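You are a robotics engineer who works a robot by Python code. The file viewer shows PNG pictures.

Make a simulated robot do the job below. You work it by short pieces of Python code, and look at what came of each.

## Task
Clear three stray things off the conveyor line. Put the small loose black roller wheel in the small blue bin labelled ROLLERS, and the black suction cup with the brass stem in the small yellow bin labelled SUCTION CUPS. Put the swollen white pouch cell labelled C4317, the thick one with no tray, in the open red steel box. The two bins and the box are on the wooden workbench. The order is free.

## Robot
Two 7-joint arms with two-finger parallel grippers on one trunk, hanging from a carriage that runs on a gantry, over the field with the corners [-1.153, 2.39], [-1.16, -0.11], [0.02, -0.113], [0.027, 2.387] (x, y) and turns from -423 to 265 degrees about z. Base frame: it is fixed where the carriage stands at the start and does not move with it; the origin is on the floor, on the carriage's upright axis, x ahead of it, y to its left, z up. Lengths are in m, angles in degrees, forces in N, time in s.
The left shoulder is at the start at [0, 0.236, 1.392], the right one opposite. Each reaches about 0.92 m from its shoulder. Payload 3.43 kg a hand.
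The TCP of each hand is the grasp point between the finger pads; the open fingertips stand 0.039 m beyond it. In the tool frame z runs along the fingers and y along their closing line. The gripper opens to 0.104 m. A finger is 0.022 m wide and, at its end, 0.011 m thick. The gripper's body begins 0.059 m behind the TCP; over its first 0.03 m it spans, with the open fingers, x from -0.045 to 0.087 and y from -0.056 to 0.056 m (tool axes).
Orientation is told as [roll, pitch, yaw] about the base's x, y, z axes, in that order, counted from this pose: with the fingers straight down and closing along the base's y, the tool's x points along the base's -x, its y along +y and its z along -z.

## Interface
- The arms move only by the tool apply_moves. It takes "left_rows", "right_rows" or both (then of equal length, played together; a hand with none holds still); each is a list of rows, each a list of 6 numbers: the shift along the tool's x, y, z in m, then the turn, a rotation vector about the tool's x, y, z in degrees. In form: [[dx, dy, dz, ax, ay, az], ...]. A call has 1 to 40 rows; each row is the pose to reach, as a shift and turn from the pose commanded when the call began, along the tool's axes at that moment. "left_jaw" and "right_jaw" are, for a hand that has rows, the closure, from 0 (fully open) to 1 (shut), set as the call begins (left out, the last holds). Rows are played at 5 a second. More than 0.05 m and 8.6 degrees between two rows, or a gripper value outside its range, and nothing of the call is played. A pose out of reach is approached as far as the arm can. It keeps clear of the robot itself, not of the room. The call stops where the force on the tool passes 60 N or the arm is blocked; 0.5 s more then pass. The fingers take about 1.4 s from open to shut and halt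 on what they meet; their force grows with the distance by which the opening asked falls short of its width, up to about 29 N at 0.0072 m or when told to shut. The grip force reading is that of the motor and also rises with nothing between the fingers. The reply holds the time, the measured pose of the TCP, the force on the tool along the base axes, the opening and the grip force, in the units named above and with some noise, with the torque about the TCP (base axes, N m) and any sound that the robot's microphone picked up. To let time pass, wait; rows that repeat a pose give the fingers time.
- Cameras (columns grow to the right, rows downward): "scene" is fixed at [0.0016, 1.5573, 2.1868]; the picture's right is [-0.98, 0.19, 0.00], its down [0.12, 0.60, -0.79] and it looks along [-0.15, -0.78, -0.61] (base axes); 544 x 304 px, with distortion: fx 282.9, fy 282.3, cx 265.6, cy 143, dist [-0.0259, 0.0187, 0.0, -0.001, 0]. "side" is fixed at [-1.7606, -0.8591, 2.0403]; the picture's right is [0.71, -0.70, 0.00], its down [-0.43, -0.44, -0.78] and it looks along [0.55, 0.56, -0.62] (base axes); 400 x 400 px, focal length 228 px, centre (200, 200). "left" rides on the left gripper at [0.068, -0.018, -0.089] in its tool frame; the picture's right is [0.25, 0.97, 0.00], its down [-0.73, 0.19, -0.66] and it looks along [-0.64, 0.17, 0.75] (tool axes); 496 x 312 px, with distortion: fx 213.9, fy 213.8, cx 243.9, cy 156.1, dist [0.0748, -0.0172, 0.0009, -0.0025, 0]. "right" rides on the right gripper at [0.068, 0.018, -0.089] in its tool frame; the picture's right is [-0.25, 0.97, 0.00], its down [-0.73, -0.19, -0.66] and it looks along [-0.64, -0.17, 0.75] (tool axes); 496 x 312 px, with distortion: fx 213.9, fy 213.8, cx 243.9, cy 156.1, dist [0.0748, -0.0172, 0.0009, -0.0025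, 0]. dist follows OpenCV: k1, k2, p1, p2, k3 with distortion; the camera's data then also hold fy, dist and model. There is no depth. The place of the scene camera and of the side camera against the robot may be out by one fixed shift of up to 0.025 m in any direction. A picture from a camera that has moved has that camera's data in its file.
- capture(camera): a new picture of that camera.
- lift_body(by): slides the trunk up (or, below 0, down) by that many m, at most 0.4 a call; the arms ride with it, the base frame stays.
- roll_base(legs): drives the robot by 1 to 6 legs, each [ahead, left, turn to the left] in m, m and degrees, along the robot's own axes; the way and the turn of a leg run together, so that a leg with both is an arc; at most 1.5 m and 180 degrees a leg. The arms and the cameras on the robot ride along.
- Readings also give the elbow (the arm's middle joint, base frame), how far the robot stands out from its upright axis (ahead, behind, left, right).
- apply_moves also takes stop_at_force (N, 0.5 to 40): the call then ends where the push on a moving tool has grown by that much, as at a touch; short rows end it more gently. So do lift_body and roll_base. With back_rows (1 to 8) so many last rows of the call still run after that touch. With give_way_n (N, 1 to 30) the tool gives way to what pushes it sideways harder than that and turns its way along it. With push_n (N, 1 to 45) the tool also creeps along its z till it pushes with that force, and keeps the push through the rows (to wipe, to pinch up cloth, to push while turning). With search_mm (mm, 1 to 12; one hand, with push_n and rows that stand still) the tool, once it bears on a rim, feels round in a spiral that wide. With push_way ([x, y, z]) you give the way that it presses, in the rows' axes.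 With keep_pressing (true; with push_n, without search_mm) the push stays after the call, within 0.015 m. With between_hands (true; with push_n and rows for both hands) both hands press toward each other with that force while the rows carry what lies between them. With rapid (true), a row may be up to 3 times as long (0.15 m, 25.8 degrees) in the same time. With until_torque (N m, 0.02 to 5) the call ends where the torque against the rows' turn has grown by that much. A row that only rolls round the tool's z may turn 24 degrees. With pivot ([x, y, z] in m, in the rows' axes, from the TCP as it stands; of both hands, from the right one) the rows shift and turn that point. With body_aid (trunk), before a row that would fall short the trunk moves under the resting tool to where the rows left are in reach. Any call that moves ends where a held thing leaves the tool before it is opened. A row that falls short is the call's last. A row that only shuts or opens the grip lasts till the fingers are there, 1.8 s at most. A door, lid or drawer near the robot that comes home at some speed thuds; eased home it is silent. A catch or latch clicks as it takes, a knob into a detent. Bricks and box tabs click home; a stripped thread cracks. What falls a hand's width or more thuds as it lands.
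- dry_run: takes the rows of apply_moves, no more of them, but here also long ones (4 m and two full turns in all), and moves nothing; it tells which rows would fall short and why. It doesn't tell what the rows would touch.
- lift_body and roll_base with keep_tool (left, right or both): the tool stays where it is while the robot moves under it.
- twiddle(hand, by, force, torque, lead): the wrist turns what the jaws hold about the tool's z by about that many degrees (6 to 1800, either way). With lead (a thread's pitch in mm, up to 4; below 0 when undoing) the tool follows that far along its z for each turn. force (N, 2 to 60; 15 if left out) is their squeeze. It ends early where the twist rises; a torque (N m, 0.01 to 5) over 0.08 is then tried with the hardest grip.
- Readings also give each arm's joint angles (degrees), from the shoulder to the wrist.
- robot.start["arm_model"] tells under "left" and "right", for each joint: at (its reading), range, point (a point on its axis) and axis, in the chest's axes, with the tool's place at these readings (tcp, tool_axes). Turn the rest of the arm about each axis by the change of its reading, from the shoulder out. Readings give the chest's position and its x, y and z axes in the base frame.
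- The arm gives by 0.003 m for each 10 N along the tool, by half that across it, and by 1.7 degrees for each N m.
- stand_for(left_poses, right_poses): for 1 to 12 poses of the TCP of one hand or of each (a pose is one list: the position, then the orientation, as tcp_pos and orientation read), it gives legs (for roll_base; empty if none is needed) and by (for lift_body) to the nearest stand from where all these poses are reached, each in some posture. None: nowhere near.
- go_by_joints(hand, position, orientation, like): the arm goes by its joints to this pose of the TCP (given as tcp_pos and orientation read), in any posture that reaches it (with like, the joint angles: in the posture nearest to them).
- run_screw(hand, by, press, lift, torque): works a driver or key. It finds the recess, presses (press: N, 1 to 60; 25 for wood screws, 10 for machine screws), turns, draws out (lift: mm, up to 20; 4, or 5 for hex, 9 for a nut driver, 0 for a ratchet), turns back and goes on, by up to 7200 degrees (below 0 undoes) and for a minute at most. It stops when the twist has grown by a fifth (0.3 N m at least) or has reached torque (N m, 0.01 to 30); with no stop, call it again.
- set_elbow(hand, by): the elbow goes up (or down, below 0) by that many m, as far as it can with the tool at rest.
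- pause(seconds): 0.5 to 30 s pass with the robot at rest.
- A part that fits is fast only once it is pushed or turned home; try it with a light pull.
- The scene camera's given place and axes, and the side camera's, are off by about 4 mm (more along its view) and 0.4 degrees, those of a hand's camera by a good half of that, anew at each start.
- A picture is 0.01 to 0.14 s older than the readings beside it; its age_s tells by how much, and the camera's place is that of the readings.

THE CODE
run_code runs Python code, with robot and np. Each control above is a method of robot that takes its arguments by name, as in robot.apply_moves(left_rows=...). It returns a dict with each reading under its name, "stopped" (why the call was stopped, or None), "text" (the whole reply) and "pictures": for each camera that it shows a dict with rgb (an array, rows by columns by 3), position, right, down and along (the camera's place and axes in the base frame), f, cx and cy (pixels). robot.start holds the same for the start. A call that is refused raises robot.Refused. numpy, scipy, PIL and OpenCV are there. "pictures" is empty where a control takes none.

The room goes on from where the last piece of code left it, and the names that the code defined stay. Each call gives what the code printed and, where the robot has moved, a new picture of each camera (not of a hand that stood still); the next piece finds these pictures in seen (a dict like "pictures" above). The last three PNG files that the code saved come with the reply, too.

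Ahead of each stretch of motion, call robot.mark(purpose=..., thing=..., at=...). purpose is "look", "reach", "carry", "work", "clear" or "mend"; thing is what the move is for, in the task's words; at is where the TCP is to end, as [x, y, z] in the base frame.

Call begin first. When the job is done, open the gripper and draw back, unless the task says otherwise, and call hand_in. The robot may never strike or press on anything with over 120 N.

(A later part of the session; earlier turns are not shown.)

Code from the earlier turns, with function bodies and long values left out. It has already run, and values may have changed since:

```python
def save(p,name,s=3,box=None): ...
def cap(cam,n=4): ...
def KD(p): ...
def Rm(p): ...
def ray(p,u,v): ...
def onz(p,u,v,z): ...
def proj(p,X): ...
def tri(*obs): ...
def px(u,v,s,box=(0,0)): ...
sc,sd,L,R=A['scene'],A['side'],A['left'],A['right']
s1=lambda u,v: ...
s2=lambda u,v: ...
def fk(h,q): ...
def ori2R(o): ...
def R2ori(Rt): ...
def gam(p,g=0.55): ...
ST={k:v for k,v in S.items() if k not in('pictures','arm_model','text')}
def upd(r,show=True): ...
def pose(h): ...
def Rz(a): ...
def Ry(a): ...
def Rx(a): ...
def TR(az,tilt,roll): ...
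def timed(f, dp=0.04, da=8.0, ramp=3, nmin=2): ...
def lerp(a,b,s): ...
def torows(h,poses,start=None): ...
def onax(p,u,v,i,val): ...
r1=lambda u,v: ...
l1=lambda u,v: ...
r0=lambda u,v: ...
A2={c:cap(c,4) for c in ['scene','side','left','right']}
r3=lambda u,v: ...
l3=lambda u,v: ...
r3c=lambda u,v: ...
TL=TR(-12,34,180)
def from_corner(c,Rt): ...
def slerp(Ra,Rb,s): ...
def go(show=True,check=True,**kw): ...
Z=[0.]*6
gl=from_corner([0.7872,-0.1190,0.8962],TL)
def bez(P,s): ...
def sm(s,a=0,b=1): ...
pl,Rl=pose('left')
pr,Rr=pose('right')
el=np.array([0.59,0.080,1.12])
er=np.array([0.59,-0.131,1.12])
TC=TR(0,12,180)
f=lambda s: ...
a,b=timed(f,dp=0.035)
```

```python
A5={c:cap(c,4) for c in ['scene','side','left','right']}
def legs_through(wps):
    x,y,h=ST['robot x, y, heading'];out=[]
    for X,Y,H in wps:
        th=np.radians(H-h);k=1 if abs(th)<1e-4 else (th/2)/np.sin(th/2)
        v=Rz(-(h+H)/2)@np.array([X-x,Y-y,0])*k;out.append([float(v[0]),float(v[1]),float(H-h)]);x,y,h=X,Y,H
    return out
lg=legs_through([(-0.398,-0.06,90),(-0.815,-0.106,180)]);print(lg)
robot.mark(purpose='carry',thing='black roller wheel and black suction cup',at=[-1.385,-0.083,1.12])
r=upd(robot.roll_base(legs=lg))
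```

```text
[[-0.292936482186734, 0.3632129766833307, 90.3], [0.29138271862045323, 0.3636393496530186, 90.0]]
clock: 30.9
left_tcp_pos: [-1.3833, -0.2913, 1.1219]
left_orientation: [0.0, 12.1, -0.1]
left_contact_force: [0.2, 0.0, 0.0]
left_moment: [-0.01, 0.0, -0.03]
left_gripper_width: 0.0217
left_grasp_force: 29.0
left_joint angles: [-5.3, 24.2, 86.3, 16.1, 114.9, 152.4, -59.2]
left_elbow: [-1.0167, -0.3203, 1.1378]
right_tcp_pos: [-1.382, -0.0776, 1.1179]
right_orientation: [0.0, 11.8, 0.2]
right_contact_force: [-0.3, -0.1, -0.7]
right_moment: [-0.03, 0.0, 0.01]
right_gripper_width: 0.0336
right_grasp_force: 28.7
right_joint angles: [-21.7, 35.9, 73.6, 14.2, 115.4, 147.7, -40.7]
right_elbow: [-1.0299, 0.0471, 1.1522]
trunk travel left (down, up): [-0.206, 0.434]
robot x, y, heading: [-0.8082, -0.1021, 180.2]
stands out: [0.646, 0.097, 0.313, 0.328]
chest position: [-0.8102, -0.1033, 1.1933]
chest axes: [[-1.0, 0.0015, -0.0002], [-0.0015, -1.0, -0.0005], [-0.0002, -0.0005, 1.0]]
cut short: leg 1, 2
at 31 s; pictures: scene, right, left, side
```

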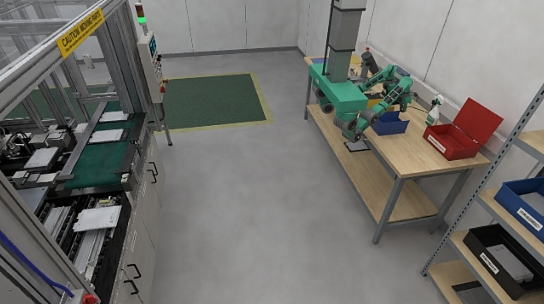

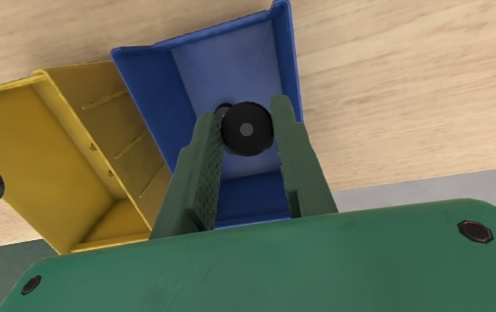

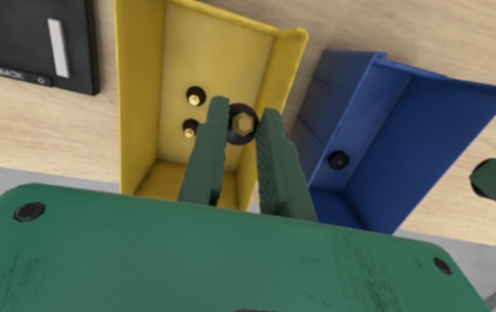

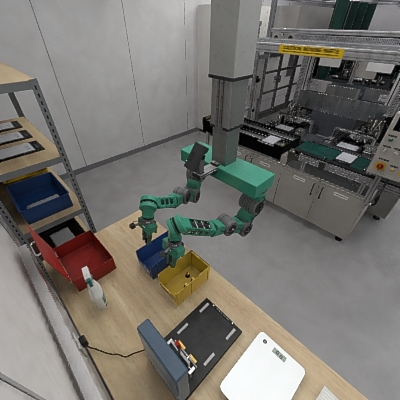

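```python
A6={c:cap(c,6) for c in ['scene','side','left','right']}
save(gam(A6['right'],0.8),'a.png',4,(0,0,340,270));save(gam(A6['left'],0.8),'b.png',4,(96,0,496,250));save(gam(A6['side'],0.8),'c.png',10,(115,180,235,310))
```

```text
at 31 s; pictures: a.png, b.png, c.png
```

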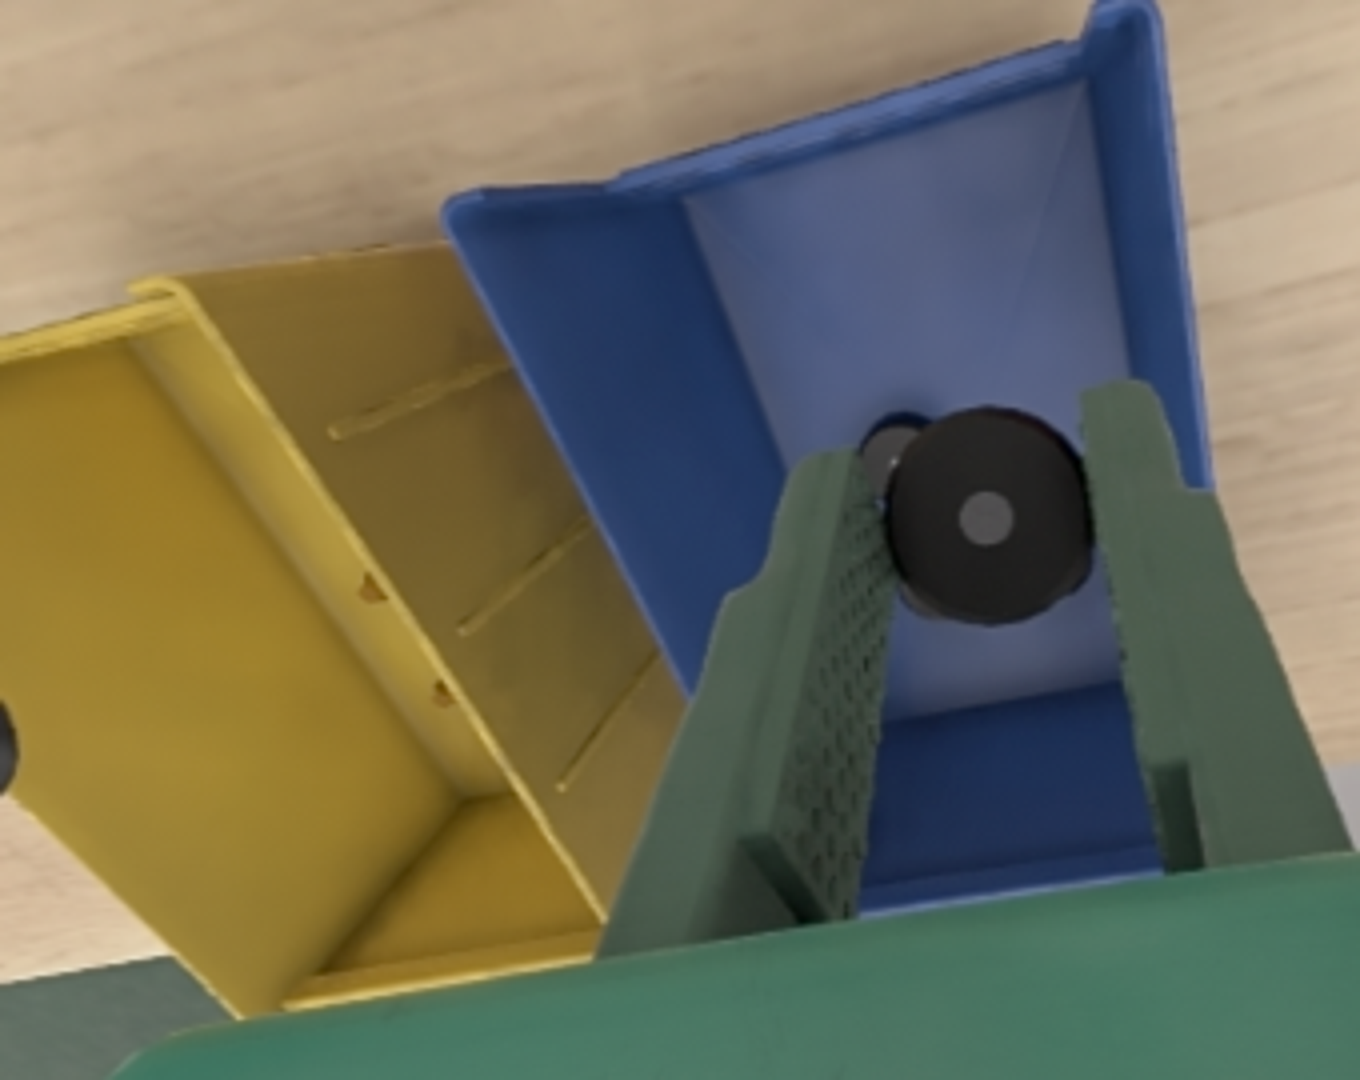

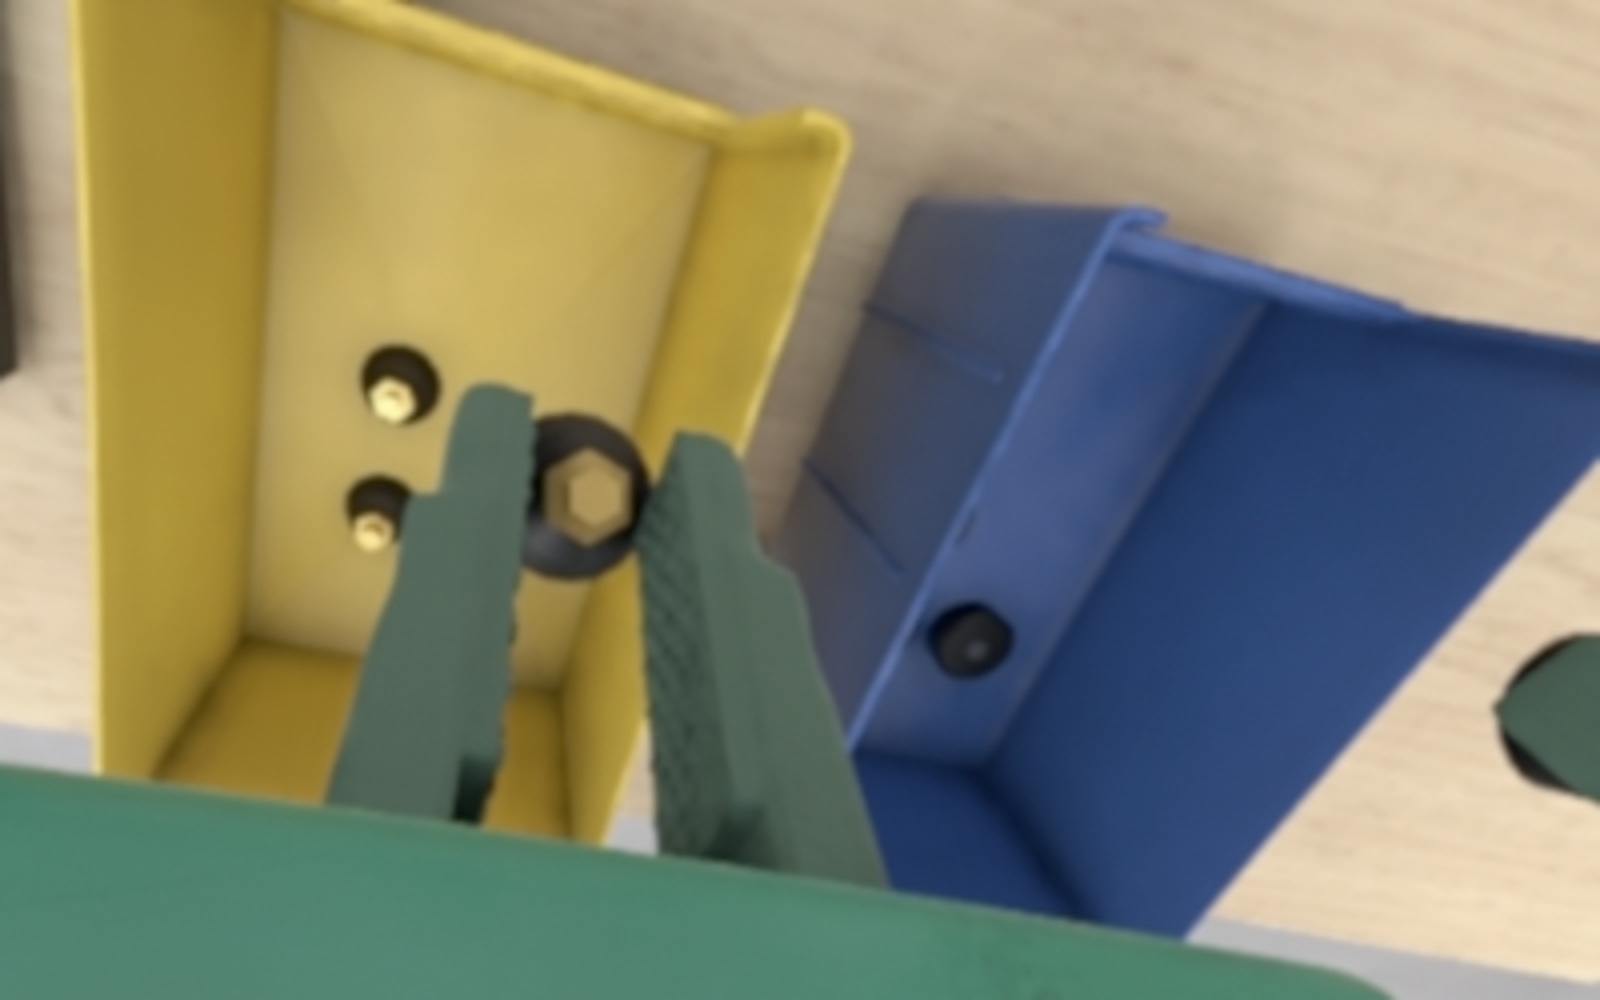

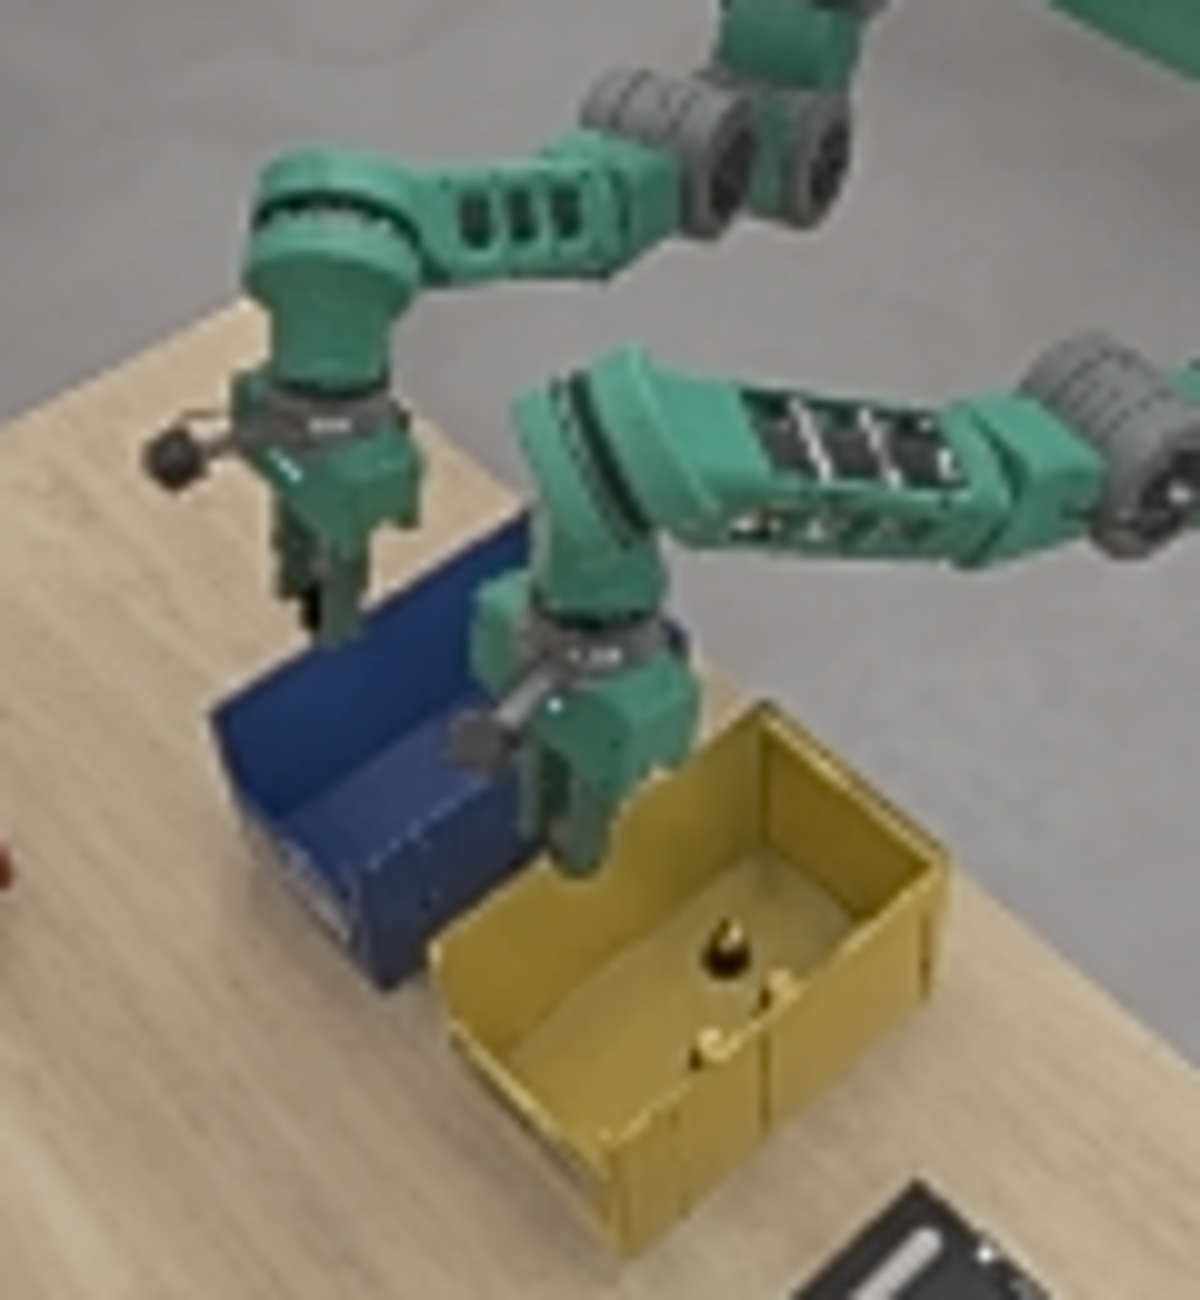

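```python
r6=lambda u,v:(A6['right'],*px(u,v,4));l6=lambda u,v:(A6['left'],*px(u,v,4,(96,0)))
for n,o in {'yel far +y top':[r6(178,287),l6(843,128)],'blue far -y top':[r6(448,203),l6(1128,212)],'blue floor near +y':[r6(1150,678),l6(980,770)],'yel floor near -y':[r6(462,800),l6(247,642)],'cup1 top':[r6(369,588),l6(391,402)],'blue lip +y':[r6(1065,42),l6(1403,303)]}.items(): print(n,tri(*o))
for n,uvs,fn,z in [('blue rim',[(448,215),(690,697),(1160,20),(1213,480)],r6,1.013),('blue floor',[(690,205),(1085,85),(1125,370),(785,470),(900,718),(1120,682)],r6,0.897),('roller',[(898,460)],r6,0.912),
  ('yel rim',[(76,5),(99,770),(846,140),(742,450),(608,840)],l6,1.013),('yel floor',[(283,15),(712,150),(247,642),(560,692)],l6,0.897),('cups',[(401,384),(383,510)],l6,0.897)]:
    print(n,[onz(*fn(*uv),z)[:2].round(4).tolist() for uv in uvs])
```

```text
yel far +y top (array([-1.4458, -0.2485,  1.0199]), [0.0007, 0.0004])
blue far -y top (array([-1.4466, -0.1825,  1.019 ]), [0.0006, 0.0006])
blue floor near +y (array([-1.2284, -0.0546,  0.9131]), [0.0016, 0.0024])
yel floor near -y (array([-1.2241, -0.3857,  0.9062]), [0.0004, 0.0002])
cup1 top (array([-1.3431, -0.3399,  0.9291]), [0.0006, 0.0003])
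blue lip +y (array([-1.4476, -0.0484,  0.9537]), [0.0, 0.0001])
blue rim [[-1.4456, -0.1875], [-1.3157, -0.189], [-1.4428, -0.0331], [-1.3483, -0.0329]]
blue floor [[-1.4379, -0.1769], [-1.4388, -0.0417], [-1.3507, -0.0431], [-1.3434, -0.1793], [-1.2182, -0.1696], [-1.2163, -0.0673]]
roller [[-1.3417, -0.131]]
yel rim [[-1.4276, -0.3953], [-1.2422, -0.3961], [-1.4449, -0.245], [-1.3769, -0.2442], [-1.2436, -0.2442]]
yel floor [[-1.44, -0.3877], [-1.4401, -0.2523], [-1.2184, -0.3879], [-1.2212, -0.2529]]
cups [[-1.3414, -0.3407], [-1.2907, -0.341]]
at 31 s; pictures: none, as the robot has not moved
```

```python
pl,Rl=pose('left');pr,Rr=pose('right')
TB=TR(180,12,180)
el=np.array([-1.397,-0.3195,0.950]);er=np.array([-1.398,-0.110,0.9545])
u=np.array([0,0,0.02])
f=lambda s:[(bez([pl,el+[0,0,0.15],el+[0,0,0.1],el+u],s),slerp(Rl,TB,s)),(bez([pr,er+[0,0,0.15],er+[0,0,0.1],er+u],s),slerp(Rr,TB,s))]
a,b=timed(f,dp=0.028)
robot.mark(purpose='carry',thing='black roller wheel and black suction cup',at=er.tolist())
r=go(False,left_rows=torows('left',a),right_rows=torows('right',b))
print({k:ST[k] for k in ['stopped','left_tcp_pos','right_tcp_pos','left_contact_force','right_contact_force']})
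if r and not r['stopped'] and max(np.linalg.norm(ST[h+'_contact_force']) for h in('left','right'))<2.5:
    pl,Rl=pose('left');pr,Rr=pose('right')
    a,b=timed(lambda s:[(lerp(pl,el,s),Rl),(lerp(pr,er,s),Rr)],dp=0.005,ramp=1)
    r=go(check=False,left_rows=torows('left',a),right_rows=torows('right',b),stop_at_force=3)
```

```text
{'stopped': None, 'left_tcp_pos': [-1.3957, -0.3187, 0.9691], 'right_tcp_pos': [-1.3995, -0.1114, 0.9742], 'left_contact_force': [0.3, -0.5, -0.4], 'right_contact_force': [0.4, 0.4, -0.4]}
clock: 34.6
left_tcp_pos: [-1.3985, -0.3191, 0.9511]
left_orientation: [-0.1, 12.2, -0.1]
left_contact_force: [-0.5, 0.1, -0.1]
left_moment: [-0.01, 0.0, 0.03]
left_gripper_width: 0.0217
left_grasp_force: 29.3
left_joint angles: [-2.1, 7.1, 70.1, 38.0, 132.8, 129.5, -44.7]
left_elbow: [-0.9965, -0.3322, 1.0346]
right_tcp_pos: [-1.396, -0.1087, 0.9545]
right_orientation: [0.0, 11.7, 0.2]
right_contact_force: [-0.7, 0.2, 0.9]
right_moment: [0.01, 0.02, 0.02]
right_gripper_width: 0.0336
right_grasp_force: 29.2
right_joint angles: [-24.0, 24.2, 56.2, 32.1, 130.1, 127.0, -22.9]
right_elbow: [-1.0226, 0.0392, 1.057]
left joints allow a turn about the tool's z of: [130.0, -230.0]
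right joints allow a turn about the tool's z of: [200.0, -150.0]
trunk travel left (down, up): [-0.206, 0.434]
robot x, y, heading: [-0.8083, -0.1023, 180.2]
stands out: [0.661, 0.094, 0.309, 0.329]
chest position: [-0.8098, -0.1046, 1.1929]
chest axes: [[-1.0, 0.0012, -0.0002], [-0.0012, -1.0, 0.0], [-0.0002, 0.0, 1.0]]
at 35 s; pictures: scene, right, left, side
```

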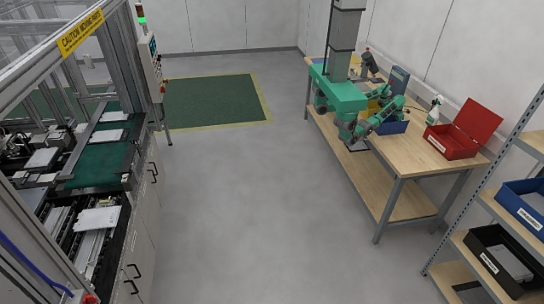

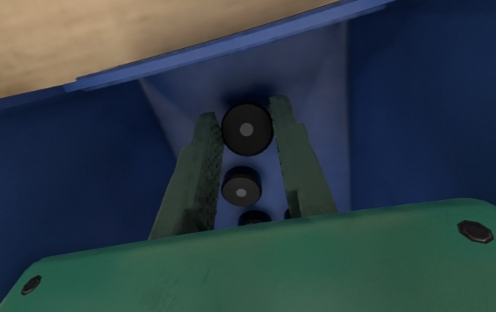

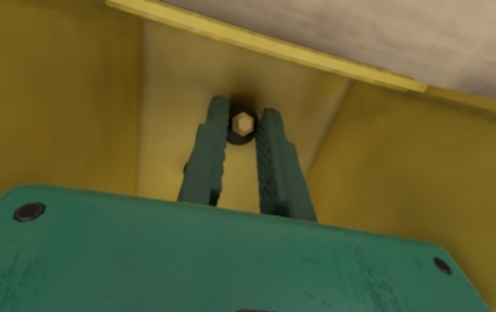

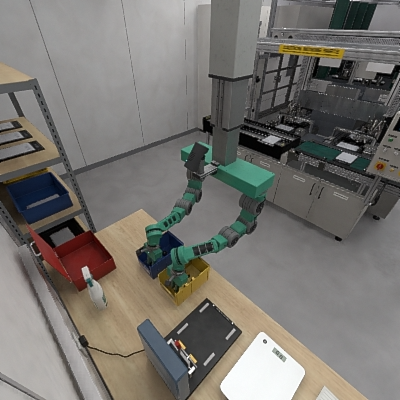

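```python
for h in ['right','left']:
  for q6 in [40,90]:
    for q5 in [160,120,80,0,-80,-160]:
        pts,t,Rt=fk(h,[0,10,50,36,q5,q6,0]); fa=pts[5]-pts[3]
        print(h,q6,q5,'fore',(fa/np.linalg.norm(fa)).round(2),'z',Rt[:,2].round(2),'x',Rt[:,0].round(2))
OFF=np.array([-0.012,-0.027,0.007])
print('rack leg',onz(sc,*px(1272,822,3),0)+OFF, tri((sc,*px(1432,580,3)),(sd,*px(250,628,3))))
print('spray',tri(s1(795,120),s2(447,410)),tri(s1(725,355),s2(545,635)))
r2=lambda u,v:(A2['right'],*px(u,v,5,(130,0)))
print([onz(*r2(*uv),0.906) for uv in [(530,738),(368,195),(760,43),(405,145),(697,25),(378,220),(524,722)]])
```

```text
right 40 160 fore [ 1.   -0.    0.01] z [ 0.88 -0.1  -0.47] x [ 0.47 -0.04  0.88]
right 40 120 fore [ 1.   -0.    0.01] z [ 0.86 -0.43 -0.28] x [0.48 0.5  0.72]
right 40 80 fore [ 1.   -0.    0.01] z [ 0.82 -0.57  0.08] x [0.53 0.81 0.24]
right 40 0 fore [ 1.   -0.    0.01] z [ 0.76 -0.1   0.64] x [ 0.63  0.32 -0.7 ]
right 40 -80 fore [ 1.   -0.    0.01] z [0.8  0.53 0.28] x [ 0.6  -0.7  -0.39]
right 40 -160 fore [ 1.   -0.    0.01] z [ 0.87  0.29 -0.4 ] x [ 0.49 -0.56  0.66]
right 90 160 fore [ 1.   -0.    0.01] z [ 0.35  0.11 -0.93] x [ 0.84 -0.47  0.26]
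right 90 120 fore [ 1.   -0.    0.01] z [ 0.33 -0.53 -0.78] x [ 0.82 -0.25  0.52]
right 90 80 fore [ 1.   -0.    0.01] z [ 0.28 -0.93 -0.25] x [0.81 0.09 0.58]
right 90 0 fore [ 1.   -0.    0.01] z [ 0.16 -0.43  0.89] x [0.86 0.5  0.09]
right 90 -80 fore [ 1.   -0.    0.01] z [0.19 0.78 0.6 ] x [ 0.91  0.09 -0.4 ]
right 90 -160 fore [ 1.   -0.    0.01] z [ 0.32  0.7  -0.64] x [ 0.88 -0.47 -0.08]
left 40 160 fore [ 1.   -0.    0.01] z [ 0.88  0.09 -0.47] x [0.47 0.04 0.88]
left 40 120 fore [ 1.   -0.    0.01] z [ 0.86  0.43 -0.28] x [ 0.48 -0.5   0.72]
left 40 80 fore [ 1.   -0.    0.01] z [0.82 0.57 0.08] x [ 0.53 -0.81  0.24]
left 40 0 fore [ 1.   -0.    0.01] z [0.76 0.1  0.64] x [ 0.63 -0.32 -0.7 ]
left 40 -80 fore [ 1.   -0.    0.01] z [ 0.8  -0.53  0.28] x [ 0.6   0.7  -0.39]
left 40 -160 fore [ 1.   -0.    0.01] z [ 0.87 -0.29 -0.4 ] x [0.49 0.56 0.66]
left 90 160 fore [ 1.   -0.    0.01] z [ 0.35 -0.11 -0.93] x [0.84 0.47 0.26]
left 90 120 fore [ 1.   -0.    0.01] z [ 0.33  0.53 -0.78] x [0.82 0.25 0.52]
left 90 80 fore [ 1.   -0.    0.01] z [ 0.28  0.93 -0.25] x [ 0.81 -0.09  0.58]
left 90 0 fore [ 1.   -0.    0.01] z [0.16 0.43 0.89] x [ 0.86 -0.5   0.09]
left 90 -80 fore [ 1.   -0.    0.01] z [ 0.19 -0.78  0.6 ] x [ 0.91 -0.09 -0.4 ]
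left 90 -160 fore [ 1.   -0.    0.01] z [ 0.32 -0.7  -0.64] x [ 0.88  0.47 -0.08]
rack leg [-1.461   0.6586  0.007 ] (array([-1.4717,  0.6749,  0.9268]), [0.0106, 0.0086])
spray (array([-1.6981, -0.0743,  1.1802]), [0.0322, 0.0067]) (array([-1.7157, -0.0877,  0.8926]), [0.0083, 0.0022])
[array([ 0.7524, -0.3383,  0.906 ]), array([ 0.9676, -0.342 ,  0.906 ]), array([ 0.9635, -0.4935,  0.906 ]), array([ 0.9787, -0.3613,  0.906 ]), array([ 0.9772, -0.4744,  0.906 ]), array([ 0.9581, -0.3428,  0.906 ]), array([ 0.7593, -0.3379,  0.906 ])]
at 35 s; pictures: none, as the robot has not moved
```

```python
def W(p):
    x,y,h=ST['robot x, y, heading'];return Rz(h)@np.array(p,float)+[x,y,0]
pl,Rl=pose('left');pr,Rr=pose('right')
el=W([0.56,0.0,1.13]);er=W([0.54,-0.25,1.12])
f=lambda s:[(bez([pl,pl+[0,0,0.10],pl+[0,0,0.17],pl+[0,0,0.2],el],s),slerp(Rl,TR(180,62,180),sm(s,0.45))),(bez([pr,pr+[0,0,0.10],pr+[0,0,0.17],pr+[0,0,0.19],er],s),slerp(Rr,TR(180,45,180),sm(s,0.45)))]
a,b=timed(f,dp=0.035,da=7.5)
for x,y in zip(a,b): print(x[0],y[0],R2ori(x[1]).round())
lr,rr=torows('left',a),torows('right',b)
t=robot.dry_run(left_rows=lr,right_rows=rr)['text'];print(t)
```

```text
[-1.3985 -0.3191  0.9609] [-1.396  -0.1087  0.9643] [-0. 12. -0.]
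[-1.3985 -0.3191  0.9806] [-1.396  -0.1087  0.984 ] [-0. 12. -0.]
[-1.3985 -0.319   1.0101] [-1.396  -0.1085  1.0134] [-0. 12. -0.]
[-1.3983 -0.318   1.0446] [-1.3958 -0.1074  1.0473] [-0. 12. -0.]
[-1.3978 -0.3138  1.0787] [-1.3949 -0.1025  1.0803] [-0. 12. -0.]
[-1.396  -0.3011  1.1079] [-1.3921 -0.0874  1.1073] [-0. 16. -0.]
[-1.3942 -0.2883  1.1196] [-1.3893 -0.0722  1.1175] [-0. 23. -0.]
[-1.3922 -0.2745  1.1266] [-1.3863 -0.0559  1.1232] [-0. 30. -0.]
[-1.3899 -0.2581  1.1313] [-1.3827 -0.0365  1.1267] [-0. 38. -0.]
[-1.387  -0.2374  1.1344] [-1.3782 -0.0119  1.1286] [-0. 45. -0.]
[-1.3832 -0.2102  1.1359] [-1.3723  0.0203  1.1287] [-0. 52. -0.]
[-1.3792 -0.1816  1.1355] [-1.366   0.0542  1.1273] [-0. 57. -0.]
[-1.3752 -0.1531  1.1341] [-1.3598  0.0879  1.1251] [-0. 60. -0.]
[-1.3717 -0.1287  1.1322] [-1.3545  0.1169  1.1227] [-0. 62. -0.]
[-1.3694 -0.1124  1.1308] [-1.3509  0.1362  1.1209] [-0. 62. -0.]
[-1.3683 -0.1043  1.13  ] [-1.3492  0.1458  1.12  ] [ 0. 62.  0.]
every row is in reach
at 35 s; pictures: scene, side
```

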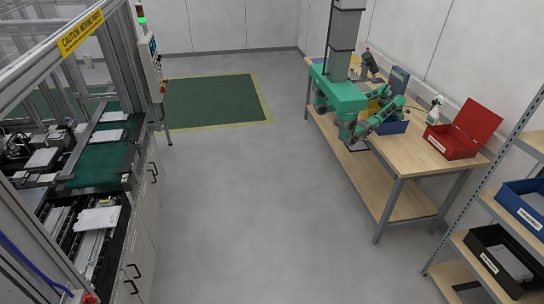

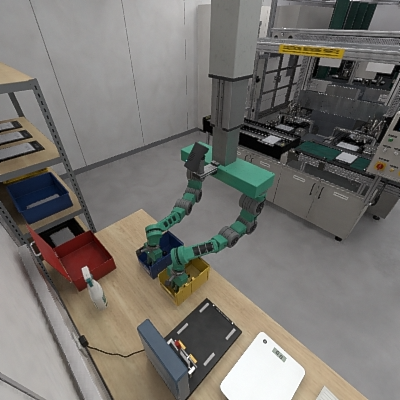

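```python
robot.mark(purpose='clear',thing='black roller wheel and black suction cup',at=er.tolist())
r=upd(robot.apply_moves(left_rows=[Z],right_rows=[Z],left_jaw=0.58,right_jaw=0.5),False)
print(ST['left_gripper_width'],ST['right_gripper_width'],r['stopped'],[k for k in r if 'sound' in k or 'heard' in k])
if 'left' in r['pictures']: save(np.hstack([gam(r['pictures']['left'],0.7),gam(r['pictures']['right'],0.7)]),'a.png',1.5)
if ST['left_gripper_width']>0.038 and ST['right_gripper_width']>0.045:
    r=upd(robot.apply_moves(left_rows=lr,right_rows=rr))
```

```text
0.0443 0.0519 None []
clock: 39.1
left_tcp_pos: [-1.3674, -0.1049, 1.1292]
left_orientation: [0.2, 61.9, 0.4]
left_contact_force: [0.3, 0.0, 0.1]
left_moment: [0.01, 0.04, 0.02]
left_gripper_width: 0.0443
left_grasp_force: 0.1
left_joint angles: [-32.6, -6.1, 69.9, 71.3, 122.4, 94.5, -5.3]
left_elbow: [-0.9309, -0.2646, 0.9917]
right_tcp_pos: [-1.3487, 0.1447, 1.1204]
right_orientation: [0.3, 45.1, 0.0]
right_contact_force: [-0.8, 0.4, -0.2]
right_moment: [0.01, 0.01, 0.0]
right_gripper_width: 0.0519
right_grasp_force: 0.0
right_joint angles: [1.8, -17.8, 85.6, 71.9, 142.4, 116.2, -40.1]
right_elbow: [-0.9233, 0.1364, 1.0109]
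left joints allow a turn about the tool's z of: [170.0, -180.0]
right joints allow a turn about the tool's z of: [220.0, -130.0]
trunk travel left (down, up): [-0.206, 0.434]
robot x, y, heading: [-0.8083, -0.1023, 180.2]
stands out: [0.588, 0.119, 0.334, 0.312]
chest position: [-0.8105, -0.1053, 1.1899]
chest axes: [[-1.0, 0.0011, -0.0001], [-0.0011, -1.0, -0.0001], [-0.0001, -0.0001, 1.0]]
at 39 s; pictures: scene, right, left, side
```

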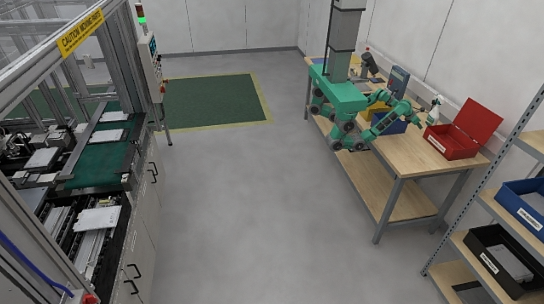

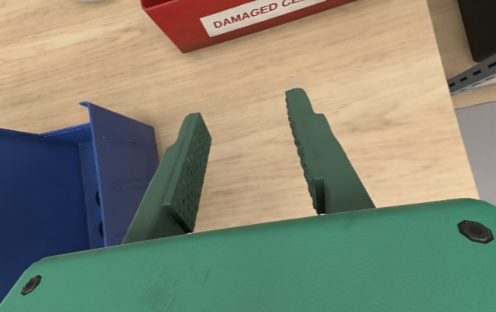

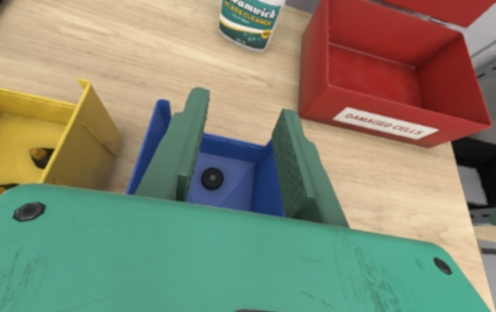

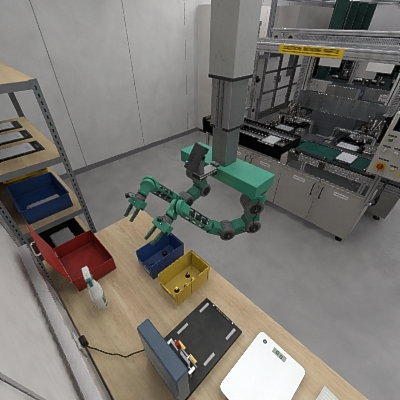

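```python
A7={c:cap(c,6) for c in ['scene','side','left','right']}
save(gam(A7['left'],0.8),'a.png',6,(280,0,496,170));save(gam(A7['right'],0.8),'b.png',4,(100,0,496,130))
lg=legs_through([(-0.42,0.16,90),(-0.02,0.42,0)]);print(lg)
robot.mark(purpose='reach',thing='swollen white pouch cell C4317',at=[0.54,0.42,1.13])
r=upd(robot.roll_base(legs=lg))
```

```text
[[-0.09989953348714359, -0.5110505019510105, -90.19999999999999], [0.5183627878423158, -0.10995574287564278, -90.0]]
clock: 47.2
left_tcp_pos: [0.5296, 0.4337, 1.1293]
left_orientation: [0.1, 61.8, -178.3]
left_contact_force: [-0.3, -0.2, 0.1]
left_moment: [0.0, 0.0, 0.0]
left_gripper_width: 0.0443
left_grasp_force: 0.0
left_joint angles: [-32.5, -6.2, 69.9, 71.3, 122.5, 94.4, -5.4]
left_elbow: [0.0902, 0.5807, 0.9896]
right_tcp_pos: [0.515, 0.1824, 1.1209]
right_orientation: [0.0, 45.3, -178.7]
right_contact_force: [0.1, 0.7, 0.1]
right_moment: [-0.01, 0.01, 0.01]
right_gripper_width: 0.0519
right_grasp_force: 0.0
right_joint angles: [1.9, -17.8, 85.6, 72.0, 142.5, 116.2, -40.0]
right_elbow: [0.0922, 0.1799, 1.0068]
trunk travel left (down, up): [-0.203, 0.437]
robot x, y, heading: [-0.0283, 0.4203, 1.2]
stands out: [0.588, 0.119, 0.334, 0.312]
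chest position: [-0.0293, 0.4192, 1.1897]
chest axes: [[0.9998, 0.022, 0.0], [-0.022, 0.9998, 0.0001], [0.0, -0.0001, 1.0]]
cut short: leg 1, 2
at 47 s; pictures: scene, right, left, side, a.png, b.png
```

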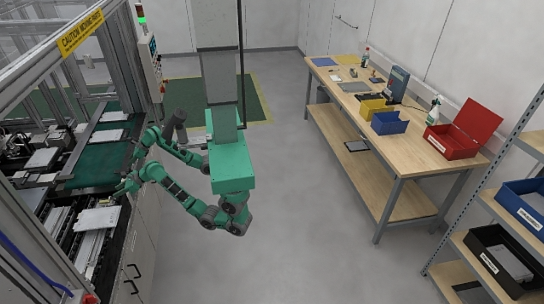

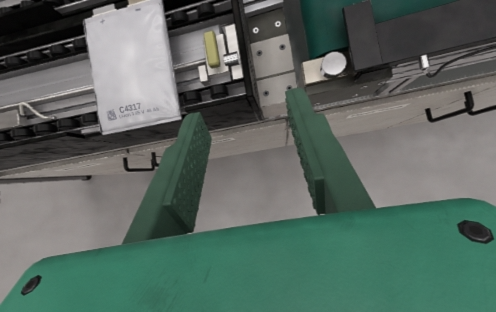

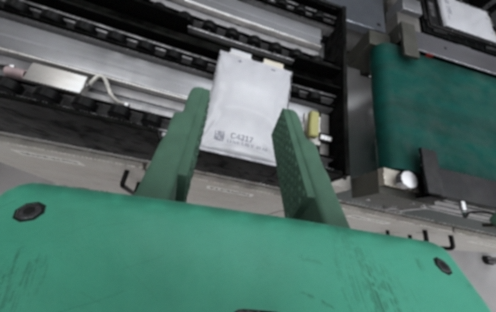

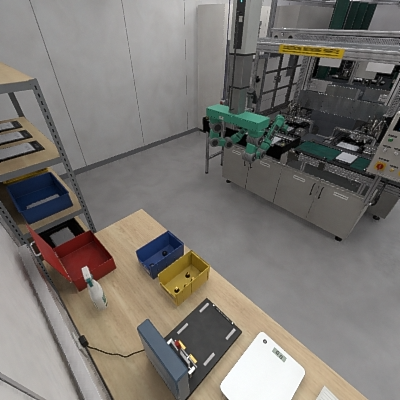

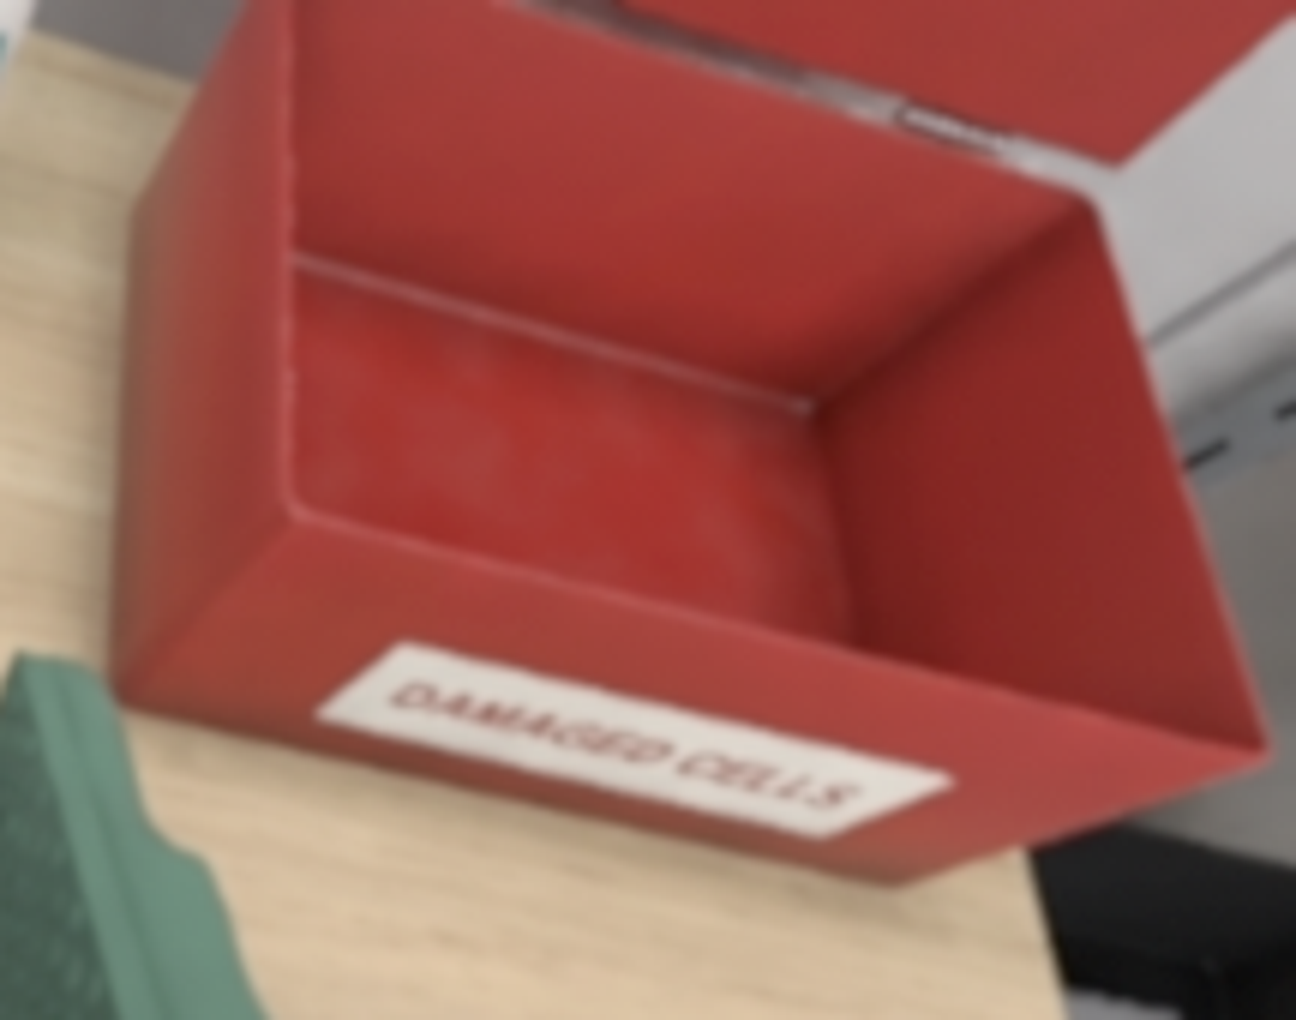

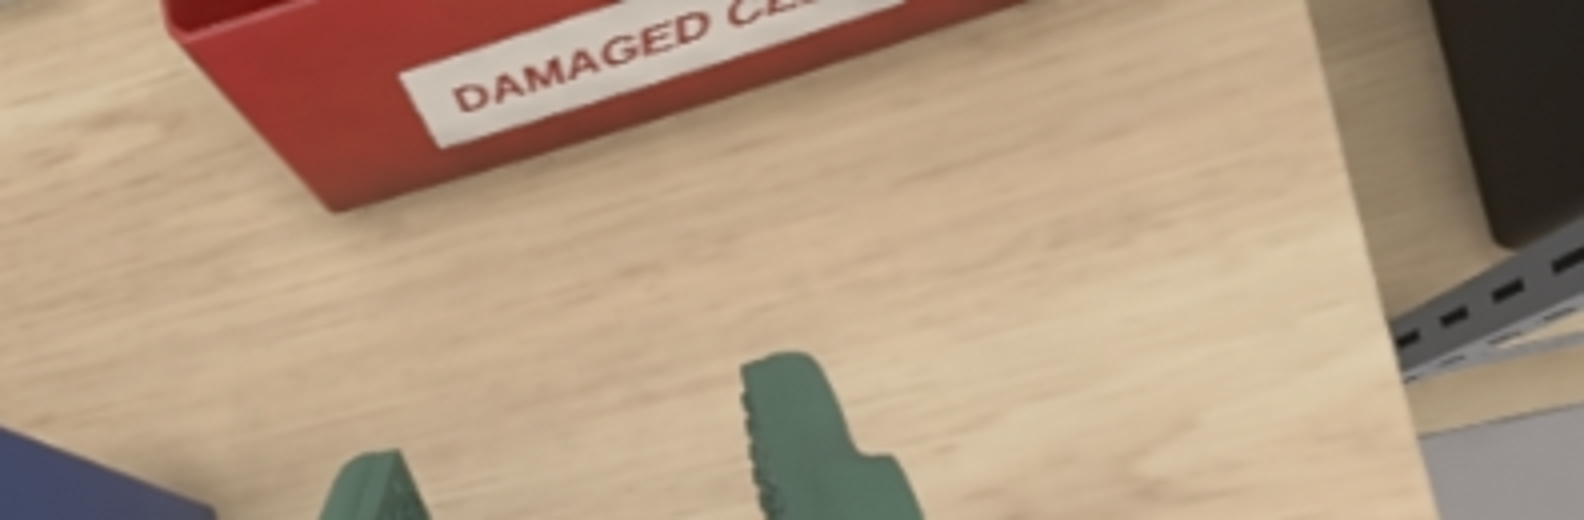

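```python
A8={c:cap(c,8) for c in ['scene','side','left','right']}
save(gam(A8['left'],0.6),'a.png',8,(150,30,340,200));save(gam(A8['right'],0.6),'b.png',7,(30,0,250,170))
l7=lambda u,v:(A7['left'],*px(u,v,6,(280,0)));r7=lambda u,v:(A7['right'],*px(u,v,4,(100,0)))
print(tri(l7(402,641),r7(399,73)),tri(l7(314,715),r7(441,150)),tri(l7(292,514),r7(180,38)),tri(l7(112,703),r7(333,213)))
print([onz(*l7(*uv),1.002) for uv in [(292,514),(1272,752),(1095,198),(288,10)]],[onz(*l7(*uv),0.9) for uv in [(112,703),(900,888),(135,210),(815,408)]])
```

```text
(array([-1.5532,  0.0908,  0.9601]), [0.0014, 0.001]) (array([-1.5524,  0.0909,  0.9194]), [0.0016, 0.0012]) (array([-1.5545,  0.0345,  0.9948]), [0.0003, 0.0003]) (array([-1.5559,  0.0347,  0.8962]), [0.0017, 0.0016])
[array([-1.5478,  0.0299,  1.002 ]), array([-1.5513,  0.3173,  1.002 ]), array([-1.7584,  0.3175,  1.002 ]), array([-1.7252,  0.0294,  1.002 ])] [array([-1.5553,  0.0333,  0.9   ]), array([-1.5544,  0.3255,  0.9   ]), array([-1.7703,  0.0336,  0.9   ]), array([-1.7702,  0.3307,  0.9   ])]
at 47 s; pictures: a.png, b.png
```

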